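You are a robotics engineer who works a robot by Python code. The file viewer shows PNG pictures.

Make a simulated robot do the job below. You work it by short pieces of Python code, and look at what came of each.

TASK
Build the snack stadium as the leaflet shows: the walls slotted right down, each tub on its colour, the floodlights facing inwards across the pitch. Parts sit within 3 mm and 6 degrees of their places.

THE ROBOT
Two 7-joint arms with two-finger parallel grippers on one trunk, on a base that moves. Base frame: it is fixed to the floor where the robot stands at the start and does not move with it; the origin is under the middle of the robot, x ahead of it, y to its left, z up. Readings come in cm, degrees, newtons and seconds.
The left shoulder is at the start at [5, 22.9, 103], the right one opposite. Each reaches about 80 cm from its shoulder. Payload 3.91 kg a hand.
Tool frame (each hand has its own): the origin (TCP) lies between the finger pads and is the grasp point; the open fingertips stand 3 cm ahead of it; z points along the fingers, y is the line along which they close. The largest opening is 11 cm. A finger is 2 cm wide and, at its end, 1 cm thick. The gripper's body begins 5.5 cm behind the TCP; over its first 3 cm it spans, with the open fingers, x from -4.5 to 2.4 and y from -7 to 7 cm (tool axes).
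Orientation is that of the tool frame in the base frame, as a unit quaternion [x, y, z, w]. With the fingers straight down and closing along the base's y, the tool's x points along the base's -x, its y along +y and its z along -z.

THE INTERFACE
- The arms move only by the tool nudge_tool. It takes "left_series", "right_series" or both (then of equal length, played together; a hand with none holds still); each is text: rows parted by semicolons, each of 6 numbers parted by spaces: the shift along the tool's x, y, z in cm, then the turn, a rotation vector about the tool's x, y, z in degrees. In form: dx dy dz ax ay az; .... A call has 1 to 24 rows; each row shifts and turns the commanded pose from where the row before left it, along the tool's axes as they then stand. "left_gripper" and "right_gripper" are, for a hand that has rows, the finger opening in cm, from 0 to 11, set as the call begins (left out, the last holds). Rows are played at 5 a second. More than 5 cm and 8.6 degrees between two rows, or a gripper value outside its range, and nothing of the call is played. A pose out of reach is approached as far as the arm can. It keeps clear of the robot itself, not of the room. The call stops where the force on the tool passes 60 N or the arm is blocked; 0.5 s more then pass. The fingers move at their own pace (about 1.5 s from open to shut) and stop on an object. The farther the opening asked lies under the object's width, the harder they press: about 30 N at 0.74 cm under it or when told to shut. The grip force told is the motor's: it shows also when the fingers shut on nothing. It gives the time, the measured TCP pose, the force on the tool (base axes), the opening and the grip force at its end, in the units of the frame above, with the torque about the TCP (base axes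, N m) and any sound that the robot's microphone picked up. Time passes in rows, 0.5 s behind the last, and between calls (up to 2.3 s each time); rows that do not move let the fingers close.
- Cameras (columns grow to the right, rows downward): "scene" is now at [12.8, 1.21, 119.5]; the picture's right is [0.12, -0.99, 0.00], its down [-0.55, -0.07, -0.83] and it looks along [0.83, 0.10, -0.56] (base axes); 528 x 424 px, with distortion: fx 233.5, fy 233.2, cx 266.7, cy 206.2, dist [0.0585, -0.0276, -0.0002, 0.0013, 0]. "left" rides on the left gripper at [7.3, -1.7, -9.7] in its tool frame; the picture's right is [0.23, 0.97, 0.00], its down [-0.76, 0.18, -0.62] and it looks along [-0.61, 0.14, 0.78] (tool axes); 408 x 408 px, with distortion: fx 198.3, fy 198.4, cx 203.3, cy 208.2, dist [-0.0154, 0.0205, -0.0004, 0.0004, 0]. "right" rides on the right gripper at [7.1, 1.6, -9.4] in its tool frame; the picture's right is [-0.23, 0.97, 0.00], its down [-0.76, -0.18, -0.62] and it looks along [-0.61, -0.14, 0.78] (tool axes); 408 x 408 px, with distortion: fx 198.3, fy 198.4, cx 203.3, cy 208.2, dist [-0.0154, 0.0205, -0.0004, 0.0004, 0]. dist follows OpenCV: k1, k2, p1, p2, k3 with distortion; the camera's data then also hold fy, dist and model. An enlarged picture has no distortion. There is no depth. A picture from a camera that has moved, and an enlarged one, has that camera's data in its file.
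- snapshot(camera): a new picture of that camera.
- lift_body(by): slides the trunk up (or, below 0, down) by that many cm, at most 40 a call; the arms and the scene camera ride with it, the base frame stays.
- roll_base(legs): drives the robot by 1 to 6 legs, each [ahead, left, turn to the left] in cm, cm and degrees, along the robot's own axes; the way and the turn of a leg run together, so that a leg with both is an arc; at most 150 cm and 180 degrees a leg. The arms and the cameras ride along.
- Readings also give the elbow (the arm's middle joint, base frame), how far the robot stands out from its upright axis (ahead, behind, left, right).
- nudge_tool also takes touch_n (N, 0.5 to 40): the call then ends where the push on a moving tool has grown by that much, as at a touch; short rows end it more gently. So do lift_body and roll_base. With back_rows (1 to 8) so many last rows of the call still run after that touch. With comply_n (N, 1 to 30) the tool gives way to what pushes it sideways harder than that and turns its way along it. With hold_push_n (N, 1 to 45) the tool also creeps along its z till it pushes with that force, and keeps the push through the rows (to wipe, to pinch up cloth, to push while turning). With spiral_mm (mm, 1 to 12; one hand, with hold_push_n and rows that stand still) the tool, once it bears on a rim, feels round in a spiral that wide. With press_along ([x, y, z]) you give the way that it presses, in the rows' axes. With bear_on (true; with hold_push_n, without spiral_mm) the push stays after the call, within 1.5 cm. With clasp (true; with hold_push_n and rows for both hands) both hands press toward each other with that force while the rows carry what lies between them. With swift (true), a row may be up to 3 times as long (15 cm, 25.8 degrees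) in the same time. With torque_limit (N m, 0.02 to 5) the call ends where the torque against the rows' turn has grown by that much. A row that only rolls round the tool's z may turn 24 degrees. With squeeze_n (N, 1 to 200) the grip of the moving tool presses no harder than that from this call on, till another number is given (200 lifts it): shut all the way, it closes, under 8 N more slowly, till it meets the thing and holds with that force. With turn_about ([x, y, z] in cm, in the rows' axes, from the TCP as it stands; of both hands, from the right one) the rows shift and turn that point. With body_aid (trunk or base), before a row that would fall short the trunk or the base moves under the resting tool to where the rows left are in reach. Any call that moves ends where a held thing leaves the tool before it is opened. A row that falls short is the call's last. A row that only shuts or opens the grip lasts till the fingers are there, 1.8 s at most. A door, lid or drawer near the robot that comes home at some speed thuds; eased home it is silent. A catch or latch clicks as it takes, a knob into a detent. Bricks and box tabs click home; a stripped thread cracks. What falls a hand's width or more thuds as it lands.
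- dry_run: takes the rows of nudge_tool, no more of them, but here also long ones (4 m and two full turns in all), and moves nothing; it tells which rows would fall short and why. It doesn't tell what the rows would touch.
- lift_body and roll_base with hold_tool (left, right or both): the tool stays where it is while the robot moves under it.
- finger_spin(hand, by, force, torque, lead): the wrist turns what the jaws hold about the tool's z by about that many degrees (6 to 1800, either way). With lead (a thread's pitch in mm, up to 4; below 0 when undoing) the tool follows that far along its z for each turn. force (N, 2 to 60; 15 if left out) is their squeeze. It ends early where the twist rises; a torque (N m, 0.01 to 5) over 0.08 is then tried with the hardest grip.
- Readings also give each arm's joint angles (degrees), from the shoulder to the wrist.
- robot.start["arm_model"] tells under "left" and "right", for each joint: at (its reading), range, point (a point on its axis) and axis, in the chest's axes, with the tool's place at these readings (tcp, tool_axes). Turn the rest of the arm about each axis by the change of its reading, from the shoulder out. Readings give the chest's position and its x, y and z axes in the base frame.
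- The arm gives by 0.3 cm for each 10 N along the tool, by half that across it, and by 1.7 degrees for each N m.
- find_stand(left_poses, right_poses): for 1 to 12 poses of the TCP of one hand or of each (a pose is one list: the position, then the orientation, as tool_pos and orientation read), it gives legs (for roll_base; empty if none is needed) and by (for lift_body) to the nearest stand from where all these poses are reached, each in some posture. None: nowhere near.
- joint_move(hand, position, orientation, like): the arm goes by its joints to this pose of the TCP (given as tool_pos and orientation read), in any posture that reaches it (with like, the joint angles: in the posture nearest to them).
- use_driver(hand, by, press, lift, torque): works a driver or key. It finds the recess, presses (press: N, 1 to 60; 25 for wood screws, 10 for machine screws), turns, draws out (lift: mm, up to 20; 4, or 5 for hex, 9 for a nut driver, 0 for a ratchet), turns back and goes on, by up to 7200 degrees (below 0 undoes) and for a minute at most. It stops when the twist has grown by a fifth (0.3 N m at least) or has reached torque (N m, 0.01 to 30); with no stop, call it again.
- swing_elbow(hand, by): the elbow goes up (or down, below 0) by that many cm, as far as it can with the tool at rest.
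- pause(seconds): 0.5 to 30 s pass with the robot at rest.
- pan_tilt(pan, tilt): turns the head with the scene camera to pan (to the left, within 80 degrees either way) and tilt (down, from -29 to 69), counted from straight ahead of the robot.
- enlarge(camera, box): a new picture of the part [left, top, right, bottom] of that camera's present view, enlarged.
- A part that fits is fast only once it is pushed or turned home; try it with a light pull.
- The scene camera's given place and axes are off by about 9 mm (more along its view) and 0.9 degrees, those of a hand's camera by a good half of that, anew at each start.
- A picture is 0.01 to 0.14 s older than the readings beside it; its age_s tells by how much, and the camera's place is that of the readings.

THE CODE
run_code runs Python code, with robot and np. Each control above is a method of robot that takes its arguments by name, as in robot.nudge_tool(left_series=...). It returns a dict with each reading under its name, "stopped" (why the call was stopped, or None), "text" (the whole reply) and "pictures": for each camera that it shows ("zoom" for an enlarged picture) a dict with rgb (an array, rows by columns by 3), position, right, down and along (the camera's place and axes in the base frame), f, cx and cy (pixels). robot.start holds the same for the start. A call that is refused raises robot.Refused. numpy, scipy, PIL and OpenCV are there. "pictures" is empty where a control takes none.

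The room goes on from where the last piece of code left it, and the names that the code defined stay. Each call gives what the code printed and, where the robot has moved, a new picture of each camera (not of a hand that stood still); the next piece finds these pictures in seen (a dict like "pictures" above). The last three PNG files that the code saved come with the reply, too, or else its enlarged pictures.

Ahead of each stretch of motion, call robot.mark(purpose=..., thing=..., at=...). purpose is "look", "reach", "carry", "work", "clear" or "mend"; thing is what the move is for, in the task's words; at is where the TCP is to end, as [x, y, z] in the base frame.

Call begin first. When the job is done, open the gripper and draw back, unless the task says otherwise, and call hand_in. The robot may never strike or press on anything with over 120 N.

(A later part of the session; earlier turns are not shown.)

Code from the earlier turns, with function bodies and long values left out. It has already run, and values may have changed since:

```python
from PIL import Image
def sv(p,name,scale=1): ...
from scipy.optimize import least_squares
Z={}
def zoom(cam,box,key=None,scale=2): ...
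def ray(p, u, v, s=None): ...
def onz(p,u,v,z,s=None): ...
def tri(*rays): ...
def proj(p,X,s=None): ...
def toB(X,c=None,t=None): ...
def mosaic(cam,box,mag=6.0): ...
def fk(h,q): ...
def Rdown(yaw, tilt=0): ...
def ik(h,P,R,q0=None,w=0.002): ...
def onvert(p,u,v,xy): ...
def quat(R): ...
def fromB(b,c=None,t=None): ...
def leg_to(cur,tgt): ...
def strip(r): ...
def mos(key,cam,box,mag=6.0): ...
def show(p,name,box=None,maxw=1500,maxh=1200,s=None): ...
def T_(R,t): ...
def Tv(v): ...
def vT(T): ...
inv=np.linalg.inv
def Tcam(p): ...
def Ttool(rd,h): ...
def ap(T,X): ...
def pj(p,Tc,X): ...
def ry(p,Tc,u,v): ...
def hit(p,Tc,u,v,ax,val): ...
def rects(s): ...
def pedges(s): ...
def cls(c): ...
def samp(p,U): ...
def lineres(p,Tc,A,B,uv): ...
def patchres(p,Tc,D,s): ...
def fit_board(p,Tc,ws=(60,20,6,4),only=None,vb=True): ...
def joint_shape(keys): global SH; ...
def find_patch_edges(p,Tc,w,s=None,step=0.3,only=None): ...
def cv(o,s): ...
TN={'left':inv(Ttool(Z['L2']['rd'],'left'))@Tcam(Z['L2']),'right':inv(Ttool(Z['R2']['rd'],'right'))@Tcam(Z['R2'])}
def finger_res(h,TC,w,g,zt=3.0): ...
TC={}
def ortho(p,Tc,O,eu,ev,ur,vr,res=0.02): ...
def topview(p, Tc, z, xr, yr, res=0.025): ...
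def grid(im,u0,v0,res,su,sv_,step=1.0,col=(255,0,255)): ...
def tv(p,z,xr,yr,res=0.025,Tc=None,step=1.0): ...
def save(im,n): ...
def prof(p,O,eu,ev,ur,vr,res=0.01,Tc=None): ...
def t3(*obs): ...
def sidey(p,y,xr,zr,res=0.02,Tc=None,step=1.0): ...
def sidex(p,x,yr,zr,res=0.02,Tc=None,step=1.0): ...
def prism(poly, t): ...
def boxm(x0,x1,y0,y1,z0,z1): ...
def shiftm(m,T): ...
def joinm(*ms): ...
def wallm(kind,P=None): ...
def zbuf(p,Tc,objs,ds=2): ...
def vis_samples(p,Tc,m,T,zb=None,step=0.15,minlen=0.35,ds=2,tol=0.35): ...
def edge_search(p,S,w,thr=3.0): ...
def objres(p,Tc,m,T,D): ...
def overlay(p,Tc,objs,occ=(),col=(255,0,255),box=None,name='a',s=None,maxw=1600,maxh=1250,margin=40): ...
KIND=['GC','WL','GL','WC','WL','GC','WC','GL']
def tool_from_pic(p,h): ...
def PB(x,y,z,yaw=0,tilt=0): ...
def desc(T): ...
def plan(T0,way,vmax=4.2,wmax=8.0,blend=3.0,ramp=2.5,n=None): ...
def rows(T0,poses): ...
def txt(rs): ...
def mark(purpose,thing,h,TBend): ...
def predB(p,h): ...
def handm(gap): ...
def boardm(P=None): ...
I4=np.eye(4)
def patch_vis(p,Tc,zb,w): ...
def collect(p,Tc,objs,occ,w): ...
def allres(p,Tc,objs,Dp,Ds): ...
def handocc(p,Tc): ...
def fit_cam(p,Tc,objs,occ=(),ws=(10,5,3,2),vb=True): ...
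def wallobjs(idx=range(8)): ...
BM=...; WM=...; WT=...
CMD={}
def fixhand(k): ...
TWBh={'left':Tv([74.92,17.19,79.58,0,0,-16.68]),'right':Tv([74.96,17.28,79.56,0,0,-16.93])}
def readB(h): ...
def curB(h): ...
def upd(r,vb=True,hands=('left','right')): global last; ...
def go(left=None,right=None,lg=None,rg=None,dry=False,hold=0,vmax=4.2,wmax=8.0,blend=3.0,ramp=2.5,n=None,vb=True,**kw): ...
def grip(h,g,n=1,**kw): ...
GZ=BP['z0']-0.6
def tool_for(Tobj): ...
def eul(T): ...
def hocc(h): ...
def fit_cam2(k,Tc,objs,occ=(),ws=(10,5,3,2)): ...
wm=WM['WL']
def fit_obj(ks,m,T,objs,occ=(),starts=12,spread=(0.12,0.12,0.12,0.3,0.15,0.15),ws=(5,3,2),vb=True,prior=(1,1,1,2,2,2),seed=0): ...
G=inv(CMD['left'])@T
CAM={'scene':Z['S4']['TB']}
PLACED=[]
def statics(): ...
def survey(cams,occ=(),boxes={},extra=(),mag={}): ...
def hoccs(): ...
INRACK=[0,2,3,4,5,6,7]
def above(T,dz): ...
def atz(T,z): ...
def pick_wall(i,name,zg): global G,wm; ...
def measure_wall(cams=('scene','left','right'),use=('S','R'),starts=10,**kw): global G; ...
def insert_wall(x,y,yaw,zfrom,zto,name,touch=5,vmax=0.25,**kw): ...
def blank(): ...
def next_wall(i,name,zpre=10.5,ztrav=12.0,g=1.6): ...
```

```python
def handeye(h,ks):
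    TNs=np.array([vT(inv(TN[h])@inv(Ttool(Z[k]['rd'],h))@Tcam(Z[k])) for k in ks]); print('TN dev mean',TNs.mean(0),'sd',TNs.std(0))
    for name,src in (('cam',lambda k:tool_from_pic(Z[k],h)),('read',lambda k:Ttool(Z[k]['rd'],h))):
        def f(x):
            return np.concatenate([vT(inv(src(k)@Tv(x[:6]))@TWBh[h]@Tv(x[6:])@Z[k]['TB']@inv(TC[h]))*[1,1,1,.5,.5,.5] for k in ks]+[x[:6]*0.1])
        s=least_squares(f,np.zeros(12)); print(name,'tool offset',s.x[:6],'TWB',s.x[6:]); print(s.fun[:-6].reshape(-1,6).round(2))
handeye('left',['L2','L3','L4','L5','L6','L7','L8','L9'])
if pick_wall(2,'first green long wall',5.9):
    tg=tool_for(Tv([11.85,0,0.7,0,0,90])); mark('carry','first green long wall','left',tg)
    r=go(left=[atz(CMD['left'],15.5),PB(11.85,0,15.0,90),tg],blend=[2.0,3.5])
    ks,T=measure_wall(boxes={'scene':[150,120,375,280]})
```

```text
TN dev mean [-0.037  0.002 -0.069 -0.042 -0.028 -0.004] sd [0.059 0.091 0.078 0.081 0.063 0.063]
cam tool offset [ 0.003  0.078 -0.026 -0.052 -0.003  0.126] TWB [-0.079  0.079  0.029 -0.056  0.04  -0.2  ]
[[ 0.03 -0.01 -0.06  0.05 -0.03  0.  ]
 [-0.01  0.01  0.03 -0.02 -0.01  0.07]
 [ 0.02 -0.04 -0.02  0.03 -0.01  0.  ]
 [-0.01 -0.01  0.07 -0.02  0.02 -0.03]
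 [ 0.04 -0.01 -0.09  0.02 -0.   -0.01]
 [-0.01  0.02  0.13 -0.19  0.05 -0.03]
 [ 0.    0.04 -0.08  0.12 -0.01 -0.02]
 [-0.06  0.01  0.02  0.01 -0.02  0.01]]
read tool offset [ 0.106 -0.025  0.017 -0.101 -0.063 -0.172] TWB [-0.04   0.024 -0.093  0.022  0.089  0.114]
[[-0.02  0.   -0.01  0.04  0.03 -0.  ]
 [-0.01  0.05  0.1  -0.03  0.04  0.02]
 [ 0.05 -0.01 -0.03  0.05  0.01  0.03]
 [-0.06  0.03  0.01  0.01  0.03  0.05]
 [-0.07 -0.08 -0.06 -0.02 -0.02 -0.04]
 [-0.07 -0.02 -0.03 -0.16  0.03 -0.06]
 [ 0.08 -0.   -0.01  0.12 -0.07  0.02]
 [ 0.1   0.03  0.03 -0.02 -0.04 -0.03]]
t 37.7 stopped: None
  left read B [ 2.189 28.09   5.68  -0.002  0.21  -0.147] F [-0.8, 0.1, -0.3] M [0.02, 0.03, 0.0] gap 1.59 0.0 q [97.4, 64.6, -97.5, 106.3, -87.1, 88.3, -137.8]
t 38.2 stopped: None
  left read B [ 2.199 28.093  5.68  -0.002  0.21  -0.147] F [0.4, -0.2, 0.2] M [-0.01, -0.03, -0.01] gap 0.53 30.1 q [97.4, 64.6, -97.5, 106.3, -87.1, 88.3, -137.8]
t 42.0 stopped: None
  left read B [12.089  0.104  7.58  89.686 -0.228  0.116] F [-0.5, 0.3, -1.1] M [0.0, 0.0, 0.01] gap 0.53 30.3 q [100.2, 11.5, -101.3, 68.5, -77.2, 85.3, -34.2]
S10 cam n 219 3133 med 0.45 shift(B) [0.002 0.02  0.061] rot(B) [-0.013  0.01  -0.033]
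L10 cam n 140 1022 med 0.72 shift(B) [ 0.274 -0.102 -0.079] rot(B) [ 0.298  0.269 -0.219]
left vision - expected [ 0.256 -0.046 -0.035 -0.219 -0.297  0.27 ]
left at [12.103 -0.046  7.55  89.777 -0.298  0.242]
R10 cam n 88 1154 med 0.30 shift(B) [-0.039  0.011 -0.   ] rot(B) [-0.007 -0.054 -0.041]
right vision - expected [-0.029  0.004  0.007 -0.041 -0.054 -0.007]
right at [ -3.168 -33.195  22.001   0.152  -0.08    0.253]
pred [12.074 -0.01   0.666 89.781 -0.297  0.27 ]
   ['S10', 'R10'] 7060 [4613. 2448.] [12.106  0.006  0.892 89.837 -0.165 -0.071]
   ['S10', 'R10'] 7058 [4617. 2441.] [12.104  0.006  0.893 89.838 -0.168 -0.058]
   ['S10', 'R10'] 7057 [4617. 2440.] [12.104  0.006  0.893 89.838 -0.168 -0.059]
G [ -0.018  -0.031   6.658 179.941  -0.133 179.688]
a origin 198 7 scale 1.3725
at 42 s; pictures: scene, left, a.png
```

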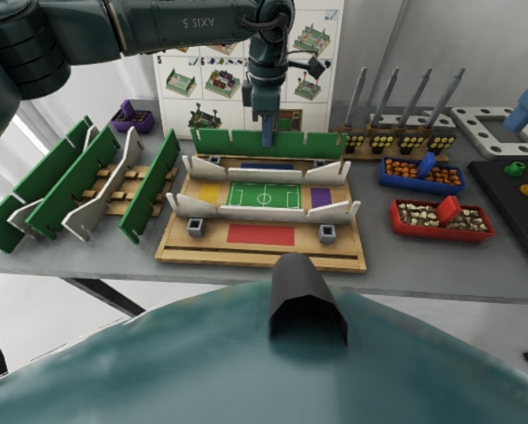

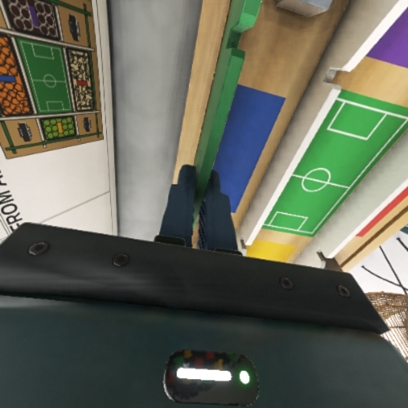

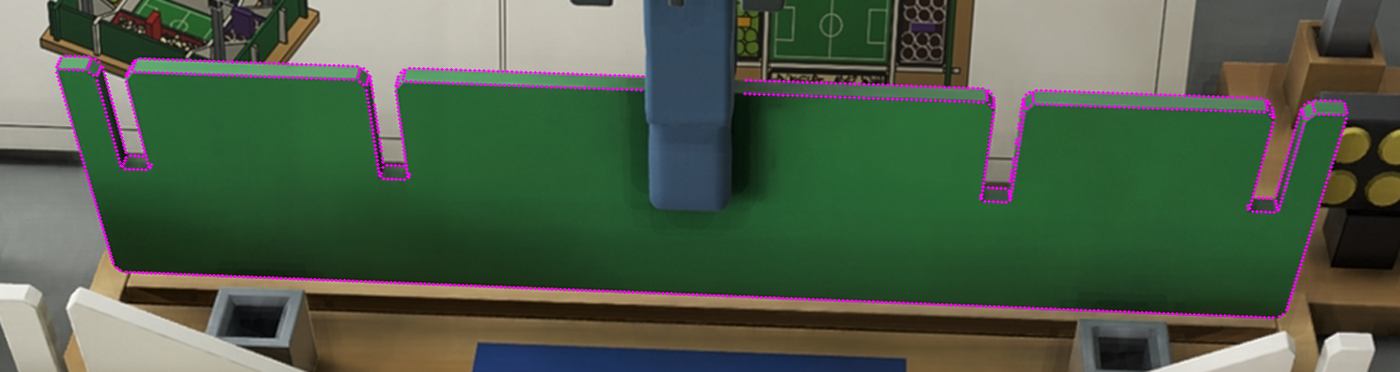

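```python
LINE=dict(lx=3.9,ly=6.87,lw=0.07,bx=1.93,by=4.72)
def flat(segs):
    return dict(faces=[],E=np.array([(list(a)+[0.01],list(b)+[0.01],[0,0,1],[0,0,1]) for a,b in segs],float))
def linem(P=None):
    g=dict(LINE); g.update(P or {}); w=g['lw']; s=[]
    for e in(-w,w):
        for sg in(1,-1):
            s+=[((sg*g['lx']+e,-g['ly']+.2),(sg*g['lx']+e,g['ly']-.2)),((-g['lx']+.2,sg*g['ly']+e),(g['lx']-.2,sg*g['ly']+e)),
                ((-g['bx']+.2,sg*g['by']+e),(g['bx']-.2,sg*g['by']+e)),((sg*1.5,e),(sg*(g['lx']-.2),e))]
            for s2 in(1,-1): s+=[((s2*g['bx']+e,sg*(g['by']+.2)),(s2*g['bx']+e,sg*(g['ly']-.2)))]
    return flat(s)
lk=list(LINE)
for w in (3,2,1.5):
    m=linem(); Ds={k:edge_search(Z[k],vis_samples(Z[k],Z[k]['TB'],m,I4,zbuf(Z[k],Z[k]['TB'],handocc(Z[k],Z[k]['TB']))),w) for k in('S2','R2','L2')}
    s=least_squares(lambda x:np.concatenate([objres(Z[k],Z[k]['TB'],linem({n:LINE[n]+x[j] for j,n in enumerate(lk)}),I4,Ds[k]) for k in Ds]),np.zeros(5),loss='cauchy',f_scale=0.5)
    for j,n in enumerate(lk): LINE[n]+=s.x[j]
print(LINE,np.median(np.abs(s.fun)))
LM=linem()
def statics(): return [(BM,I4),(LM,I4)]+PLACED
def refit(ks,idx,held=None,ws=(4,2.5,2),occ=None):
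    # joint fit: cameras of ks, placed things idx (indices into PLACED), and the held thing
    occ=hoccs() if occ is None else occ
    for w in ws:
        objs=statics()+([held] if held else []); mov=[2+i for i in idx]+([len(objs)-1] if held else [])
        DD={k:collect(Z[k],Z[k]['TB'],objs,[o[:2] for o in occ if len(o)==2 or o[2]!=Z[k]['cam']]+handocc(Z[k],Z[k]['TB']),w*(1 if Z[k]['cam']=='scene' else 1.5)) for k in ks}
        def un(x):
            o=list(objs)
            for j,i in enumerate(mov): o[i]=(o[i][0],o[i][1]@Tv(x[6*j:6*j+6]))
            return o,{k:Z[k]['TB']@Tv(x[6*(len(mov)+j):6*(len(mov)+j)+6]) for j,k in enumerate(ks)}
        def f(x):
            o,C=un(x); return np.concatenate([allres(Z[k],C[k],o,*DD[k])*(1 if Z[k]['cam']=='scene' else 0.7) for k in ks]+[x*5])
        s=least_squares(f,np.zeros(6*(len(mov)+len(ks))),loss='cauchy',f_scale=0.6,max_nfev=10); o,C=un(s.x)
        for k in ks: Z[k]['TB']=C[k]
        for i in idx: PLACED[i]=o[2+i]
        if held: held=o[-1]
    print('refit med %.2f'%np.median(np.abs(s.fun)))
    for i in idx: print(' placed',i,eul(PLACED[i][1]))
    for k in ks:
        if Z[k]['cam']=='scene': CAM['scene']=Z[k]['TB']
    if held: print(' held',eul(held[1])); return held[1]
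T=refit(ks,[0,1],(wm,T))
CAL={'left':(Tv([0.003,0.078,-0.026,-0.052,-0.003,0.126]),TWBh['left']@Tv([-0.079,0.079,0.029,-0.056,0.04,-0.2]))}
def kin(p):
    h=p['cam']; return inv(CAL[h][1])@tool_from_pic(p,h)@CAL[h][0]
print('kin',desc(kin(Z[ks[1]]))); fixhand(ks[1]); G=inv(CMD['left'])@T; print(eul(G)); blank()
```

```text
{'lx': np.float64(3.901097214416781), 'ly': np.float64(6.837463627567513), 'lw': np.float64(0.07241011735123454), 'bx': np.float64(1.9167298196263098), 'by': np.float64(4.705213451662133)} 0.14315569932009586
refit med 0.26
 placed 0 [ 4.951  0.047 -0.58  90.005 -0.027  0.007]
 placed 1 [-4.965  0.    -0.579 90.02  -0.023  0.032]
 held [12.086  0.013  0.9   89.831 -0.136  0.067]
kin [12.055 -0.033  7.647 89.787 -0.193  0.165]
left vision - expected [-0.012  0.039  0.047  0.046  0.076 -0.089]
left at [12.091 -0.007  7.597 89.823 -0.222  0.152]
[  0.006  -0.013   6.697 179.993  -0.086 179.915]
at 42 s; pictures: a.png
```

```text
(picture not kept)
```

```python
GZ=-0.58
def measure_wall(cams=('scene','left','right'),use=('S','R'),starts=8,idx=None,**kw):
    global G
    ks=survey(cams,[(wm,CMD['left']@G)]+hoccs(),**kw); print('pred',eul(CMD['left']@G))
    T=fit_obj([k for k in ks if k[0] in use],wm,CMD['left']@G,statics(),hoccs(),starts=starts,vb=2)
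    T=refit(ks,[len(PLACED)-1] if idx is None else idx,(wm,T),ws=(3,2))
    for k in ks:
        if k[0]=='L': print('kin',desc(kin(Z[k]))); fixhand(k)
    G=inv(CMD['left'])@T; print('G',eul(G))
    overlay(Z[ks[0]],Z[ks[0]]['TB'],[(wm,T)],statics()+[hocc('left')],name='a',maxw=1400,maxh=900)
    return ks,T
r=insert_wall(12.0,0,90.02,0.45,GZ-0.25,'first green long wall into its groove')
ks,T=measure_wall(boxes={'scene':[150,120,375,280]},starts=5)
```

```text
t 44.5 stopped: stopped in row 9 (left hand): the force on the tool changed by as much as was asked; the commanded pose now lies on the row's line, as far along as the tool got
  left read B [11.901  0.069  5.98  90.099  0.092  0.068] F [0.6, 0.3, 0.5] M [-0.04, 0.03, -0.1] gap 0.53 30.1 q [98.9, 11.8, -101.9, 69.3, -78.2, 83.8, -33.3]
  >> ["stopped in row 9 (left hand): the force on the tool changed by as much as was asked; the commanded pose now lies on the row's line, as far along as the tool got"]
  !! pose from readings left 0.17
moved [-0.188 -0.035 -1.6    0.413  0.32  -0.048]
wall est [12.    0.   -0.7  90.02  0.    0.  ]
S11 cam n 222 3646 med 0.23 shift(B) [-0.025  0.003 -0.02 ] rot(B) [-0.    -0.035  0.   ]
L11 cam n 112 1316 med 0.36 shift(B) [-0.039  0.026  0.115] rot(B) [-0.057  0.003  0.121]
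left vision - expected [-0.055  0.013  0.108  0.121  0.057  0.003]
left at [11.942  0.009  6.105 90.133 -0.029  0.088]
R11 cam n 91 1402 med 0.33 shift(B) [0.108 0.032 0.057] rot(B) [-0.053  0.173  0.026]
right vision - expected [ 0.075  0.025  0.034  0.026  0.173 -0.053]
right at [ -3.093 -33.169  22.036   0.178   0.093   0.2  ]
pred [11.945  0.007 -0.592 90.141  0.057  0.003]
   ['S11', 'R11'] 5683 [3132. 2552.] [11.941 -0.005 -0.597 90.054 -0.     0.199]
   ['S11', 'R11'] 5681 [3131. 2551.] [11.94  -0.005 -0.599 90.053 -0.001  0.218]
refit med 0.25
 placed 1 [-4.966 -0.001 -0.578 90.023 -0.027  0.004]
 held [11.945 -0.001 -0.587 90.017  0.025  0.054]
kin [11.874  0.068  6.18  90.258 -0.001  0.068]
left vision - expected [ 0.004 -0.013  0.003 -0.03  -0.031  0.003]
left at [11.946 -0.004  6.108 90.104 -0.06   0.091]
G [   0.005   -0.01     6.695 -179.913   -0.086  179.963]
a origin 208 47 scale 1.4
at 45 s; pictures: scene, left, a.png
```

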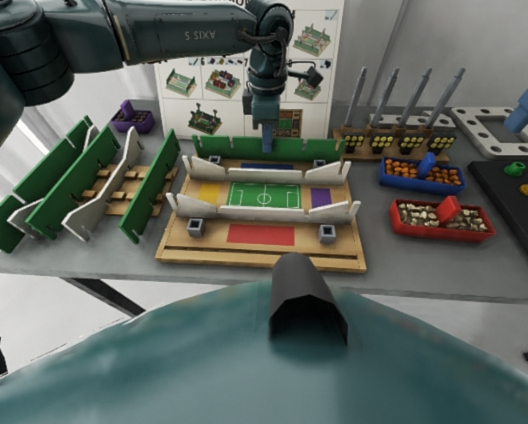

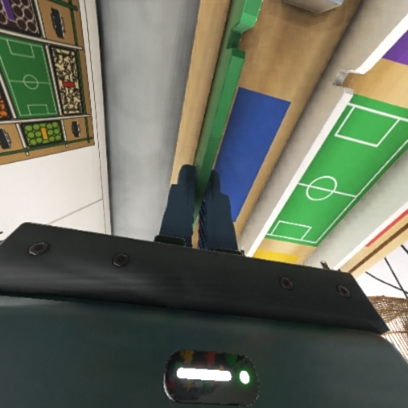

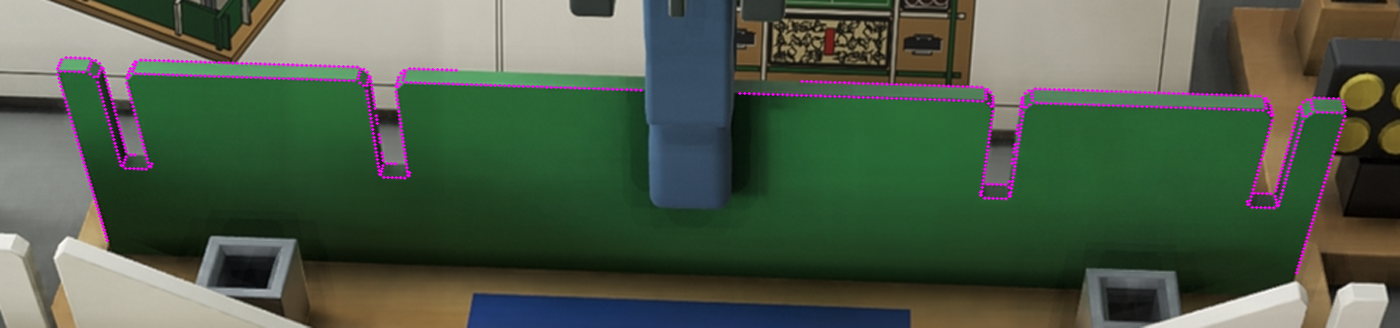

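```python
PLACED.append((wm,T))
i=7; tg=PB(WT[i][0,3],WT[i][1,3],10.5)
r=go(left=[atz(CMD['left'],12),atz(tg,12),tg,atz(tg,5.9)],dry=True)
if 'every row' in r['text']: next_wall(7,'second green long wall')
```

```text
17 rows; every row is in reach
t 45.1 stopped: None
  left read B [11.889  0.076  5.96  90.099  0.092  0.068] F [-0.3, 0.2, -0.2] M [-0.03, 0.0, -0.02] gap 1.55 0.0 q [98.9, 11.8, -101.9, 69.4, -78.2, 83.8, -33.3]
t 48.8 stopped: None
  left read B [ 1.983 43.238 10.33   0.242 -0.146 -0.21 ] F [1.5, 0.0, 0.2] M [0.0, 0.0, -0.03] gap 1.55 0.1 q [105.0, 76.3, -97.9, 91.4, -86.1, 96.4, -164.1]
L12 cam n 0 1325 med 0.34 shift(B) [-0.281 -0.035 -0.065] rot(B) [-0.107 -0.23   0.236]
left vision - expected [-0.247 -0.024 -0.039  0.236 -0.23  -0.108]
left at [ 1.924 43.136 10.461  0.236 -0.23  -0.108]
a origin 0 0 scale 0.4274
at 49 s; pictures: scene, left, a.png
```

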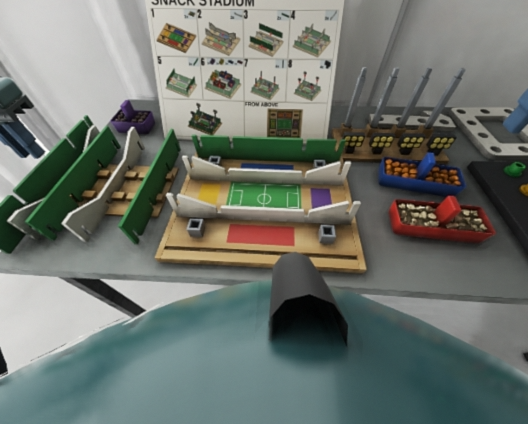

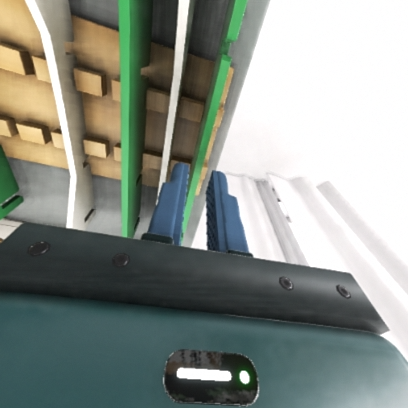

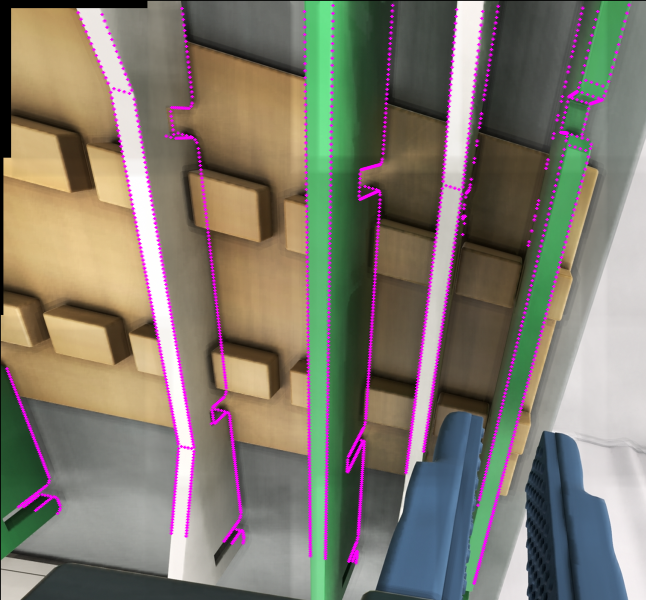

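```python
if pick_wall(7,'second green long wall',5.9):
    tg=tool_for(Tv([-12.25,0,0.7,0,0,90])); way=[atz(CMD['left'],15.3),PB(-12.25,0,14.8,90),tg]
    r=go(left=way,blend=[2.0,3.5],dry=True)
    if 'every row' in r['text']:
        mark('carry','second green long wall','left',tg)
        r=go(left=way,blend=[2.0,3.5])
        ks,T=measure_wall(boxes={'scene':[140,135,385,290],'right':[270,0,408,200]})
```

```text
t 51.1 stopped: None
  left read B [ 2.294 43.28   5.77  -0.229  0.08  -0.244] F [-0.5, 0.0, -0.3] M [0.02, 0.02, 0.02] gap 1.55 0.2 q [99.6, 76.3, -99.6, 91.2, -87.5, 89.7, -164.7]
t 51.7 stopped: None
  left read B [ 2.287 43.267  5.77  -0.229  0.08  -0.244] F [0.3, -0.9, 0.8] M [-0.01, 0.0, -0.01] gap 0.56 29.7 q [99.6, 76.3, -99.6, 91.2, -87.5, 89.7, -164.7]
18 rows; every row is in reach
t 55.7 stopped: None
  left read B [-12.169   0.06    7.47   89.687   0.068  -0.092] F [-0.5, 0.2, -1.0] M [-0.05, -0.03, 0.0] gap 0.49 29.7 q [111.4, 21.2, -103.2, 125.3, -76.4, 74.6, 10.2]
S13 cam n 96 2260 med 0.32 shift(B) [-0.01  -0.005 -0.008] rot(B) [ 0.007 -0.021  0.004]
L13 cam n 132 657 med 0.27 shift(B) [ 0.187 -0.107 -0.07 ] rot(B) [-0.075  0.243 -0.286]
left vision - expected [ 0.181 -0.113 -0.073 -0.286  0.076  0.243]
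left at [-12.103  -0.113   7.511  89.7     0.075  -0.039]
R13 cam n 96 1702 med 0.34 shift(B) [-0.001 -0.013 -0.014] rot(B) [ 0.03  -0.057  0.032]
right vision - expected [ 0.011 -0.003 -0.007  0.032 -0.057  0.03 ]
right at [ -3.082 -33.172  22.029   0.21    0.036   0.23 ]
pred [-12.098  -0.122   0.626  89.714   0.076   0.243]
   ['S13', 'R13'] 2109 [2109.] [-12.21   -0.083   0.279  89.789  -0.132  -0.386]
   ['S13', 'R13'] 1464 [1464.] [-12.09   -0.177   0.962  89.725   0.021  -0.128]
refit med 0.28
 placed 2 [11.954 -0.011 -0.597 90.01   0.02   0.135]
 held [-12.21   -0.089   0.276  89.891  -0.342  -0.372]
kin [-12.14   -0.078   7.458  89.685   0.076  -0.109]
left vision - expected [-0.004 -0.015  0.002  0.017 -0.035 -0.013]
left at [-12.107  -0.128   7.513  89.716   0.04   -0.052]
G [ -0.044   0.11    7.236 179.826   0.383 179.68 ]
a origin 12 499 scale 0.9873
at 56 s; pictures: scene, left, a.png
```

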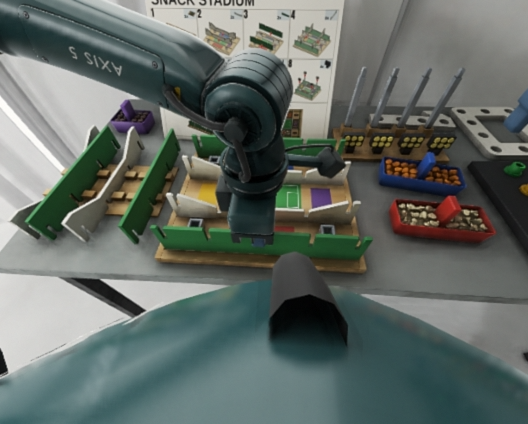

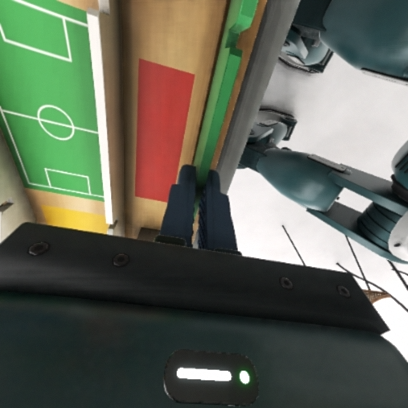

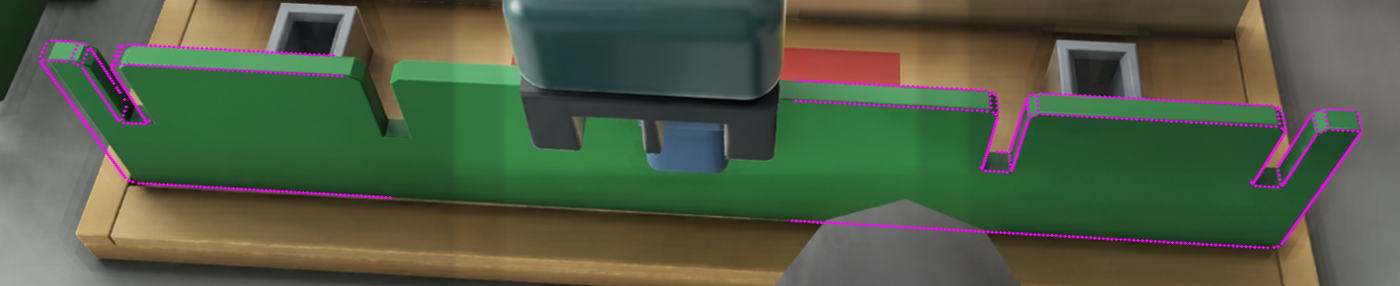

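```python
G0=T_(np.diag([-1.,1,-1]),[0,-0.01,6.72])
T=fit_obj(['S13'],wm,CMD['left']@G0,statics(),hoccs(),starts=25,vb=4)
T=fit_obj(['S13','L13'],wm,T,statics(),hoccs(),starts=10,vb=4,spread=(0.05,0.05,0.05,0.2,0.1,0.1))
T=refit(['S13','L13'],[],(wm,T),ws=(3,2)); fixhand('L13'); G=inv(CMD['left'])@T; print(eul(G))
overlay(Z['S13'],Z['S13']['TB'],[(wm,T)],statics()+[hocc('left')],name='a',maxw=1700,maxh=900)
p=Z['L13'];overlay(p,p['TB'],[(wm,T)]+statics(),handocc(p,p['TB']),name='b',box=(300,0,1500,1400));
```

```text
['S13'] 1562 [1562.] [-12.235  -0.048   0.411  89.9    -0.831  -0.212]
   ['S13'] 1475 [1475.] [-12.087  -0.17    0.972  89.7     0.041  -0.223]
   ['S13'] 1470 [1470.] [-12.09   -0.17    0.964  89.702   0.039  -0.158]
   ['S13'] 1469 [1469.] [-12.088  -0.17    0.969  89.701   0.039  -0.201]
   ['S13', 'L13'] 3946 [2581. 1365.] [-12.097  -0.166   0.077  89.758  -0.062  -0.341]
   ['S13', 'L13'] 3428 [2636.  791.] [-12.102  -0.157   0.082  89.623   0.151  -0.322]
   ['S13', 'L13'] 2358 [1868.  489.] [-12.311  -0.031   0.487  89.954  -0.462  -0.659]
   ['S13', 'L13'] 2336 [1839.  497.] [-12.314  -0.006   0.484  89.912  -0.395  -0.594]
refit med 0.29
 held [-12.093  -0.165   0.043  89.706  -0.008  -0.102]
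left vision - expected [-0.004 -0.001 -0.002 -0.009  0.003 -0.034]
left at [-12.111  -0.129   7.51   89.707   0.043  -0.086]
[   0.03    -0.007    7.467 -179.999    0.051  179.984]
a origin 22 500 scale 1.2091
b origin 300 0 scale 0.8929
at 56 s; pictures: a.png, b.png
```

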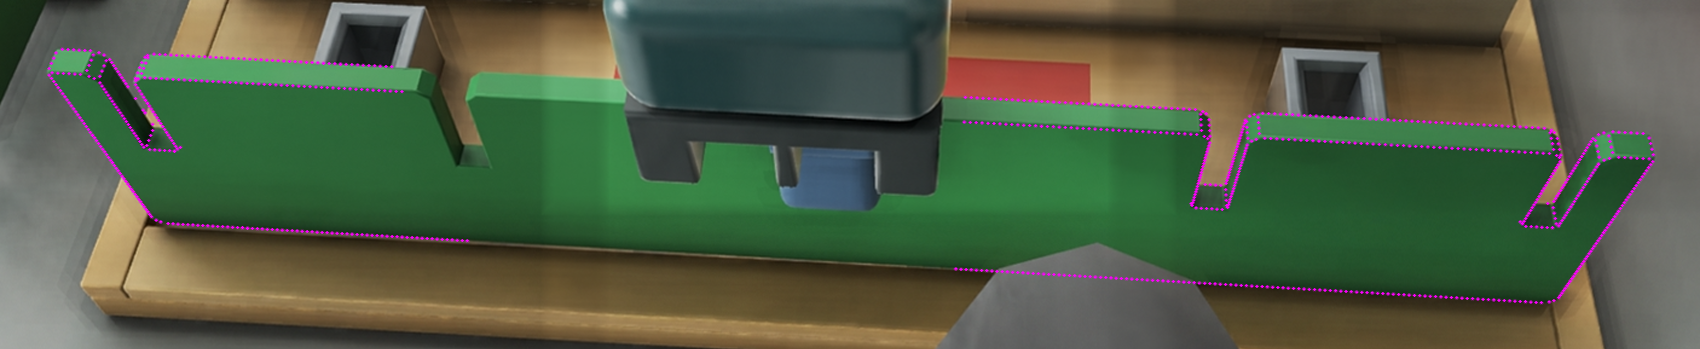

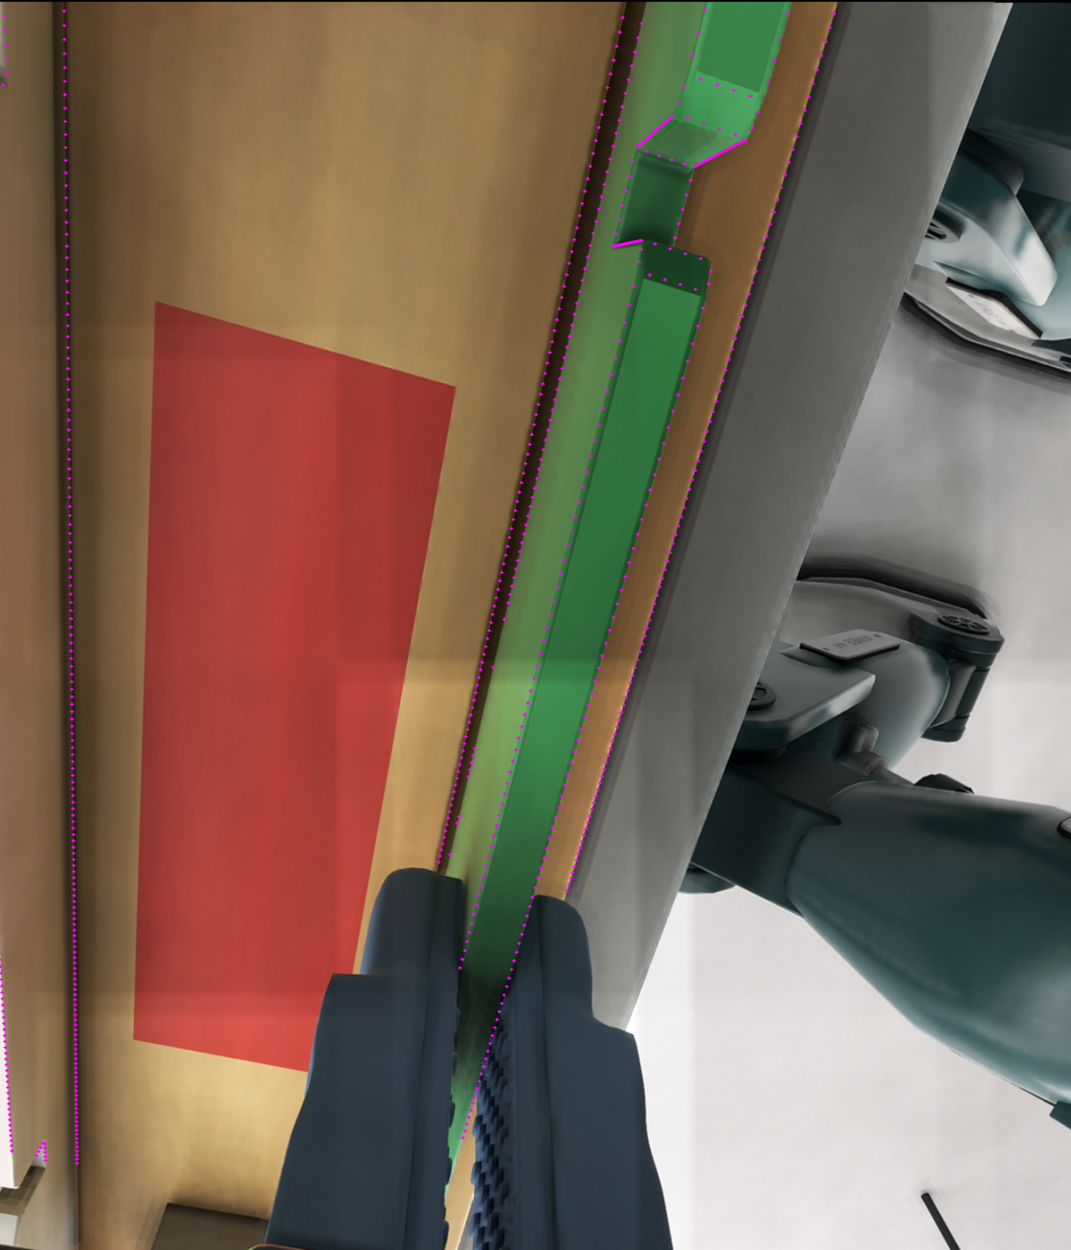

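```python
mos('S13r','scene',[0,90,200,280]); p=Z['S13r']; p['TB']=Z['S13']['TB']
overlay(p,p['TB'],wallobjs(INRACK),name='b',maxw=1000,maxh=900)
r=insert_wall(-11.98,0,90.03,0.25,GZ-0.25,'second green long wall into its groove',vmax=0.18)
ks,T=measure_wall(cams=('scene','left'),use=('S','L'),boxes={'scene':[140,135,385,290]})
```

```text
b origin 7 174 scale 0.9058
t 58.1 stopped: stopped in row 9 (left hand): the force on the tool changed by as much as was asked; the commanded pose now lies on the row's line, as far along as the tool got
  left read B [-12.087   0.168   7.02   90.099  -0.252  -0.045] F [-0.4, -0.9, -0.7] M [0.0, 0.01, -0.02] gap 0.49 29.7 q [110.9, 21.2, -103.8, 125.3, -77.1, 74.6, 10.7]
  >> ["stopped in row 9 (left hand): the force on the tool changed by as much as was asked; the commanded pose now lies on the row's line, as far along as the tool got"]
  !! pose from readings left 0.42
moved [ 0.082  0.108 -0.45   0.413 -0.32   0.047]
wall est [-11.98    0.     -0.407  90.03    0.      0.   ]
S14 cam n 94 2361 med 0.30 shift(B) [-0.005 -0.013 -0.002] rot(B) [ 0.006 -0.004  0.009]
L14 cam n 126 632 med 0.27 shift(B) [-0.031 -0.036 -0.058] rot(B) [ 0.421 -0.095  0.094]
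left vision - expected [-0.026  0.033 -0.008  0.094 -0.42  -0.096]
left at [-12.011   0.07    7.053  90.125  -0.37   -0.079]
pred [-11.994   0.088  -0.415  90.124  -0.42   -0.096]
   ['S14', 'L14'] 3761 [2180. 1581.] [-11.991   0.092  -0.432  90.104  -0.523  -0.128]
   ['S14', 'L14'] 3728 [2239. 1489.] [-11.994   0.081  -0.429  90.137  -0.548  -0.117]
refit med 0.30
 placed 2 [11.969 -0.01  -0.609 90.088 -0.029  0.095]
 held [-11.994   0.083  -0.421  90.139  -0.552  -0.142]
kin [-12.065   0.046   6.925  90.181  -0.368  -0.108]
left vision - expected [-0.005 -0.018  0.001  0.017 -0.046 -0.024]
left at [-12.016   0.052   7.053  90.142  -0.415  -0.103]
G [   0.023   -0.009    7.474 -179.996    0.137  179.961]
a origin 19 507 scale 1.0065
at 58 s; pictures: scene, left, b.png, a.png
```

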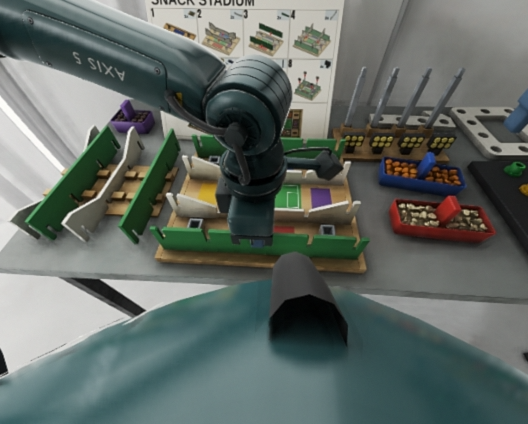

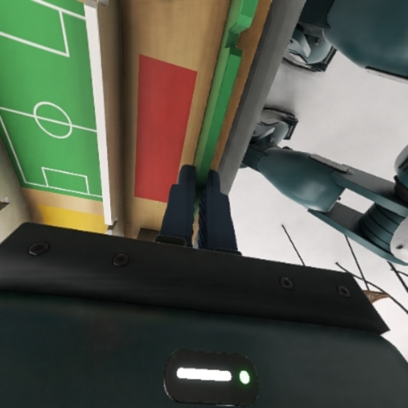

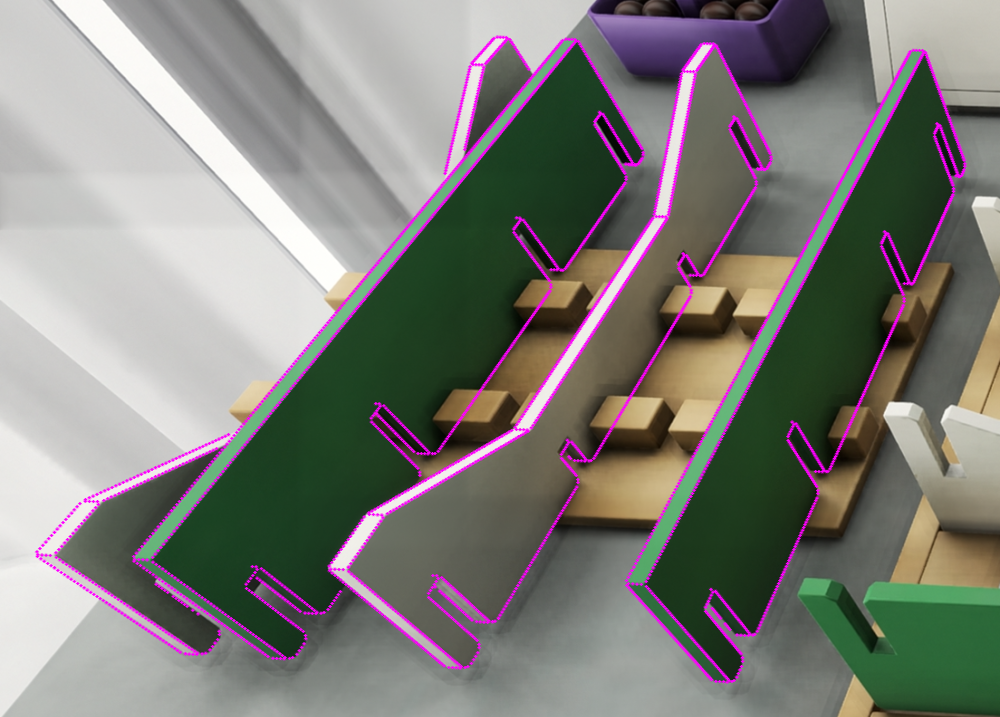

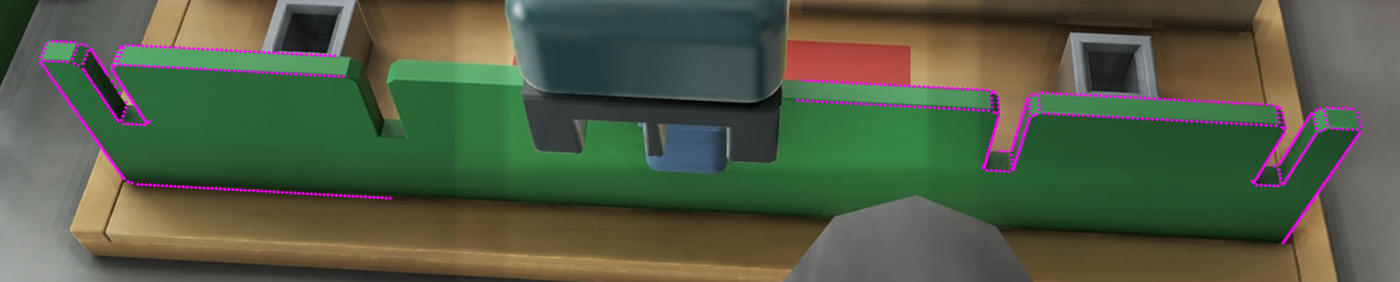

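```python
way=[tool_for(Tv([-11.99,0.01,-0.47,0,0,90.05])),tool_for(Tv([-11.99,0.01,GZ-0.25,0,0,90.05]))]
mark('work','second green long wall pressed home','left',way[-1]); z0=readB('left'); c0_=CMD['left'].copy()
r=go(left=way,vmax=0.12,wmax=0.25,blend=0.02,ramp=1,touch_n=7)
CMD['left']=atz(way[-1],c0_[2,3]-0.16)
ks,T=measure_wall(cams=('scene','left'),use=('S','L'),boxes={'scene':[140,135,385,290]})
```

```text
t 59.7 stopped: None
  left read B [-12.029   0.081   6.75   90.008   0.207   0.297] F [-1.1, -3.1, 5.5] M [0.19, -0.06, -0.03] gap 0.49 30.3 q [110.4, 21.7, -103.8, 125.4, -77.4, 74.1, 10.3]
S15 cam n 94 2412 med 0.29 shift(B) [-0.031 -0.029  0.014] rot(B) [ 0.023 -0.023  0.011]
L15 cam n 110 597 med 0.27 shift(B) [ 0.024  0.02  -0.016] rot(B) [-0.081  0.237  0.014]
left vision - expected [-0.018  0.006 -0.02   0.015  0.081  0.237]
left at [-12.012   0.056   6.874  90.069   0.217   0.276]
pred [-12.039   0.005  -0.601  90.064   0.081   0.237]
   ['S15', 'L15'] 3916 [2200. 1716.] [-12.037   0.011  -0.611  90.002   0.014   0.202]
   ['S15', 'L15'] 3915 [2203. 1712.] [-12.037   0.011  -0.611  90.001   0.015   0.202]
refit med 0.29
 placed 2 [11.966 -0.01  -0.608 90.097 -0.045  0.116]
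 held [-12.037   0.011  -0.607  89.997   0.02    0.181]
kin [-11.951   0.06    6.858  90.239   0.267   0.374]
left vision - expected [-0.004 -0.002 -0.003 -0.006 -0.008 -0.026]
left at [-12.016   0.055   6.871  90.063   0.209   0.25 ]
G [   0.016   -0.012    7.478 -179.935    0.189  179.931]
a origin 25 513 scale 1.0116
at 60 s; pictures: scene, a.png
```

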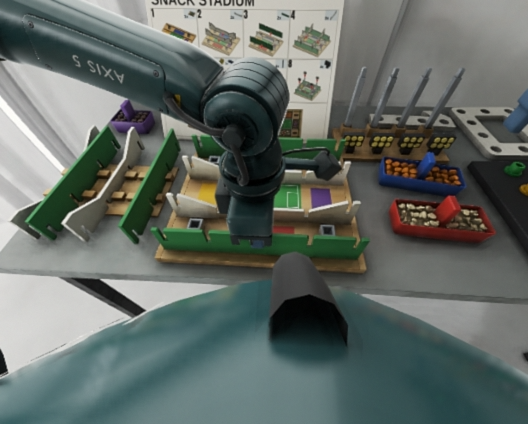

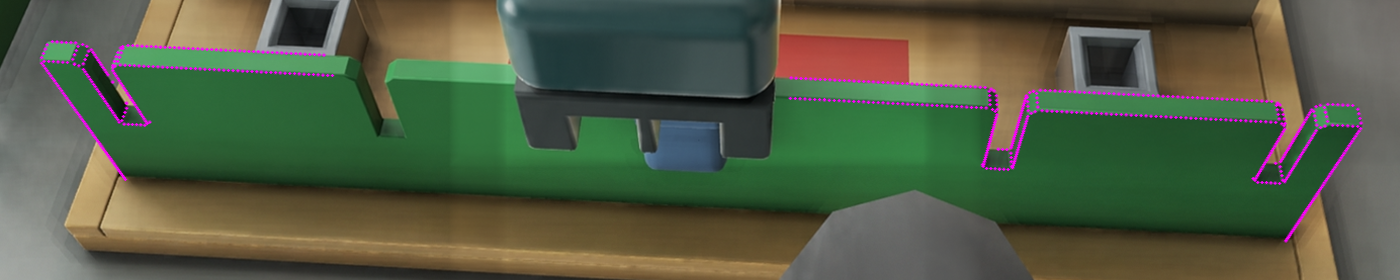

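```python
PLACED.append((wm,T))
next_wall(3,'first white cross wall',zpre=7.2,ztrav=12.0,g=1.8)
```

```text
t 60.7 stopped: None
  left read B [-12.032   0.09    6.75   90.008   0.276   0.205] F [-0.2, -0.5, 0.0] M [0.04, 0.01, -0.02] gap 1.8 0.2 q [110.4, 21.7, -103.8, 125.4, -77.4, 74.1, 10.3]
t 64.4 stopped: None
  left read B [ 1.923 31.278  6.78  -0.114 -0.277 -0.307] F [-0.6, 0.8, 0.1] M [-0.01, -0.03, 0.01] gap 1.8 0.1 q [102.8, 68.2, -101.8, 105.0, -85.4, 88.5, -143.2]
L16 cam n 0 1238 med 0.31 shift(B) [-0.275  0.118 -0.398] rot(B) [-0.199 -0.317  0.062]
left vision - expected [-0.223  0.092 -0.363  0.063 -0.317 -0.199]
left at [ 1.954 31.229  6.837  0.063 -0.317 -0.199]
a origin 38 0 scale 0.3748
at 64 s; pictures: scene, left, a.png
```

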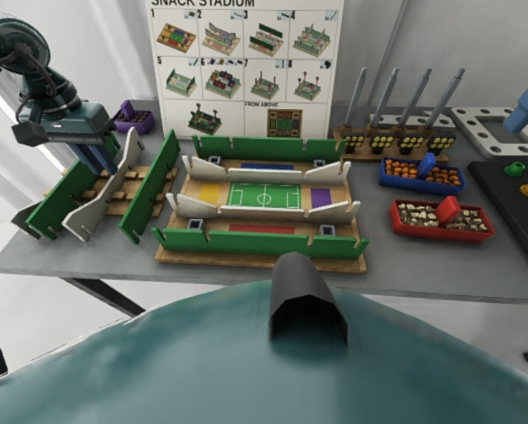

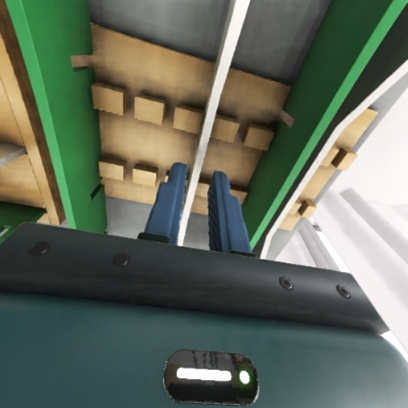

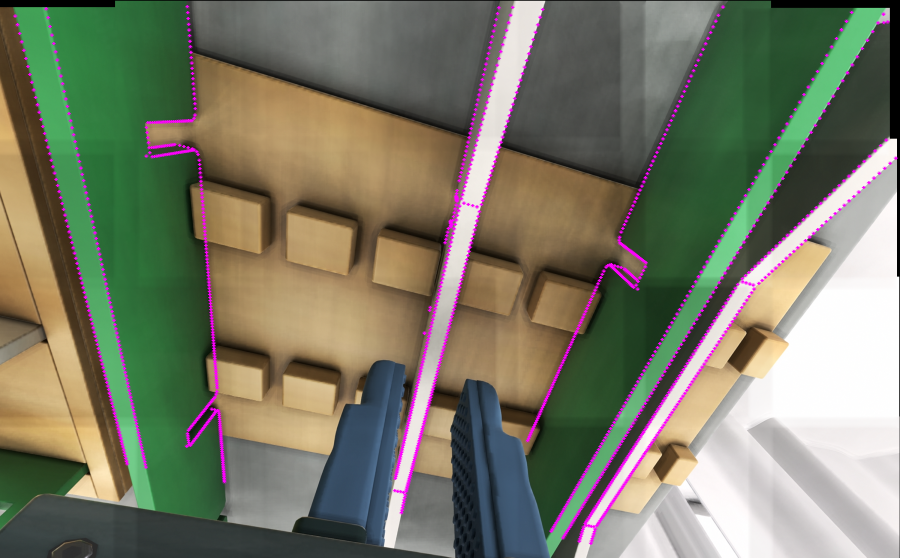

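```python
def carry_cross(y,name,dx=-0.15):
    tg=tool_for(Tv([dx,y,6.5,0,0,0])); zt=tg[2,3]+1.5
    way=[atz(CMD['left'],zt+0.5),atz(tg,zt),tg]
    mark('carry',name,'left',tg)
    return go(left=way,blend=[1.2,1.5],ramp=4)
if pick_wall(3,'first white cross wall',3.25):
    r=carry_cross(-8,'first white cross wall')
    ks,T=measure_wall(use=('S','L','R'),boxes={'scene':[140,110,385,290],'right':[270,0,408,200]},starts=16)
    p=Z[ks[1]];overlay(p,p['TB'],[(wm,T)]+statics(),handocc(p,p['TB']),name='b',maxw=1200,maxh=900)
    p=Z[ks[2]];overlay(p,p['TB'],[(wm,T)]+statics(),handocc(p,p['TB'])+[hocc('left')],name='c',maxw=1200,maxh=900)
```

```text
t 66.5 stopped: None
  left read B [ 2.319 31.073  3.05  -0.002  0.194 -0.26 ] F [0.5, 0.6, 0.0] M [0.01, -0.03, 0.02] gap 1.8 0.1 q [98.4, 67.3, -103.2, 104.0, -87.8, 84.0, -143.2]
t 67.0 stopped: None
  left read B [ 2.313 31.092  3.05  -0.002  0.194 -0.26 ] F [-0.4, 0.5, 0.6] M [0.01, -0.03, 0.05] gap 0.46 29.9 q [98.4, 67.4, -103.2, 104.1, -87.9, 84.0, -143.2]
t 70.6 stopped: None
  left read B [-0.033 -7.902 10.82  -0.002  0.194 -0.26 ] F [0.1, -0.3, -1.7] M [-0.02, -0.01, -0.01] gap 0.46 29.9 q [104.7, 7.4, -96.0, 89.0, -75.1, 86.1, -99.0]
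S17 cam n 148 4229 med 0.29 shift(B) [0.046 0.002 0.029] rot(B) [0.004 0.034 0.003]
L17 cam n 270 2752 med 0.33 shift(B) [0.154 0.105 0.243] rot(B) [-0.185  0.145  0.073]
left vision - expected [ 0.127  0.083  0.221  0.073  0.145 -0.185]
left at [-0.023 -7.91  10.955  0.061  0.145 -0.278]
R17 cam n 98 1661 med 0.34 shift(B) [ 0.004 -0.013  0.048] rot(B) [-0.012  0.06  -0.032]
right vision - expected [-0.009 -0.02   0.04  -0.032  0.06  -0.011]
right at [ -3.09  -33.192  22.069   0.178   0.096   0.219]
pred [-0.034 -7.931  6.721  0.073  0.145 -0.184]
   ['S17', 'L17', 'R17'] 3495 [1570. 1439.  487.] [-0.104 -7.931  6.81   0.124  0.07  -0.359]
   ['S17', 'L17', 'R17'] 3495 [1570. 1439.  487.] [-0.104 -7.931  6.81   0.124  0.07  -0.359]
refit med 0.26
 placed 3 [-12.033   0.029  -0.586  89.98    0.016  -0.213]
 held [-0.101 -7.93   6.799  0.122  0.014 -0.365]
kin [ 0.114 -7.84  10.994  0.096  0.103 -0.126]
left vision - expected [-0.001 -0.    -0.     0.001 -0.006 -0.001]
left at [-0.024 -7.91  10.955  0.062  0.139 -0.279]
G [  0.067   0.001   4.156 179.941   0.125 179.914]
a origin 954 248 scale 1.5464
b origin 80 0 scale 0.5933
c origin 176 0 scale 0.7582
at 71 s; pictures: scene, left, a.png, b.png, c.png
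```

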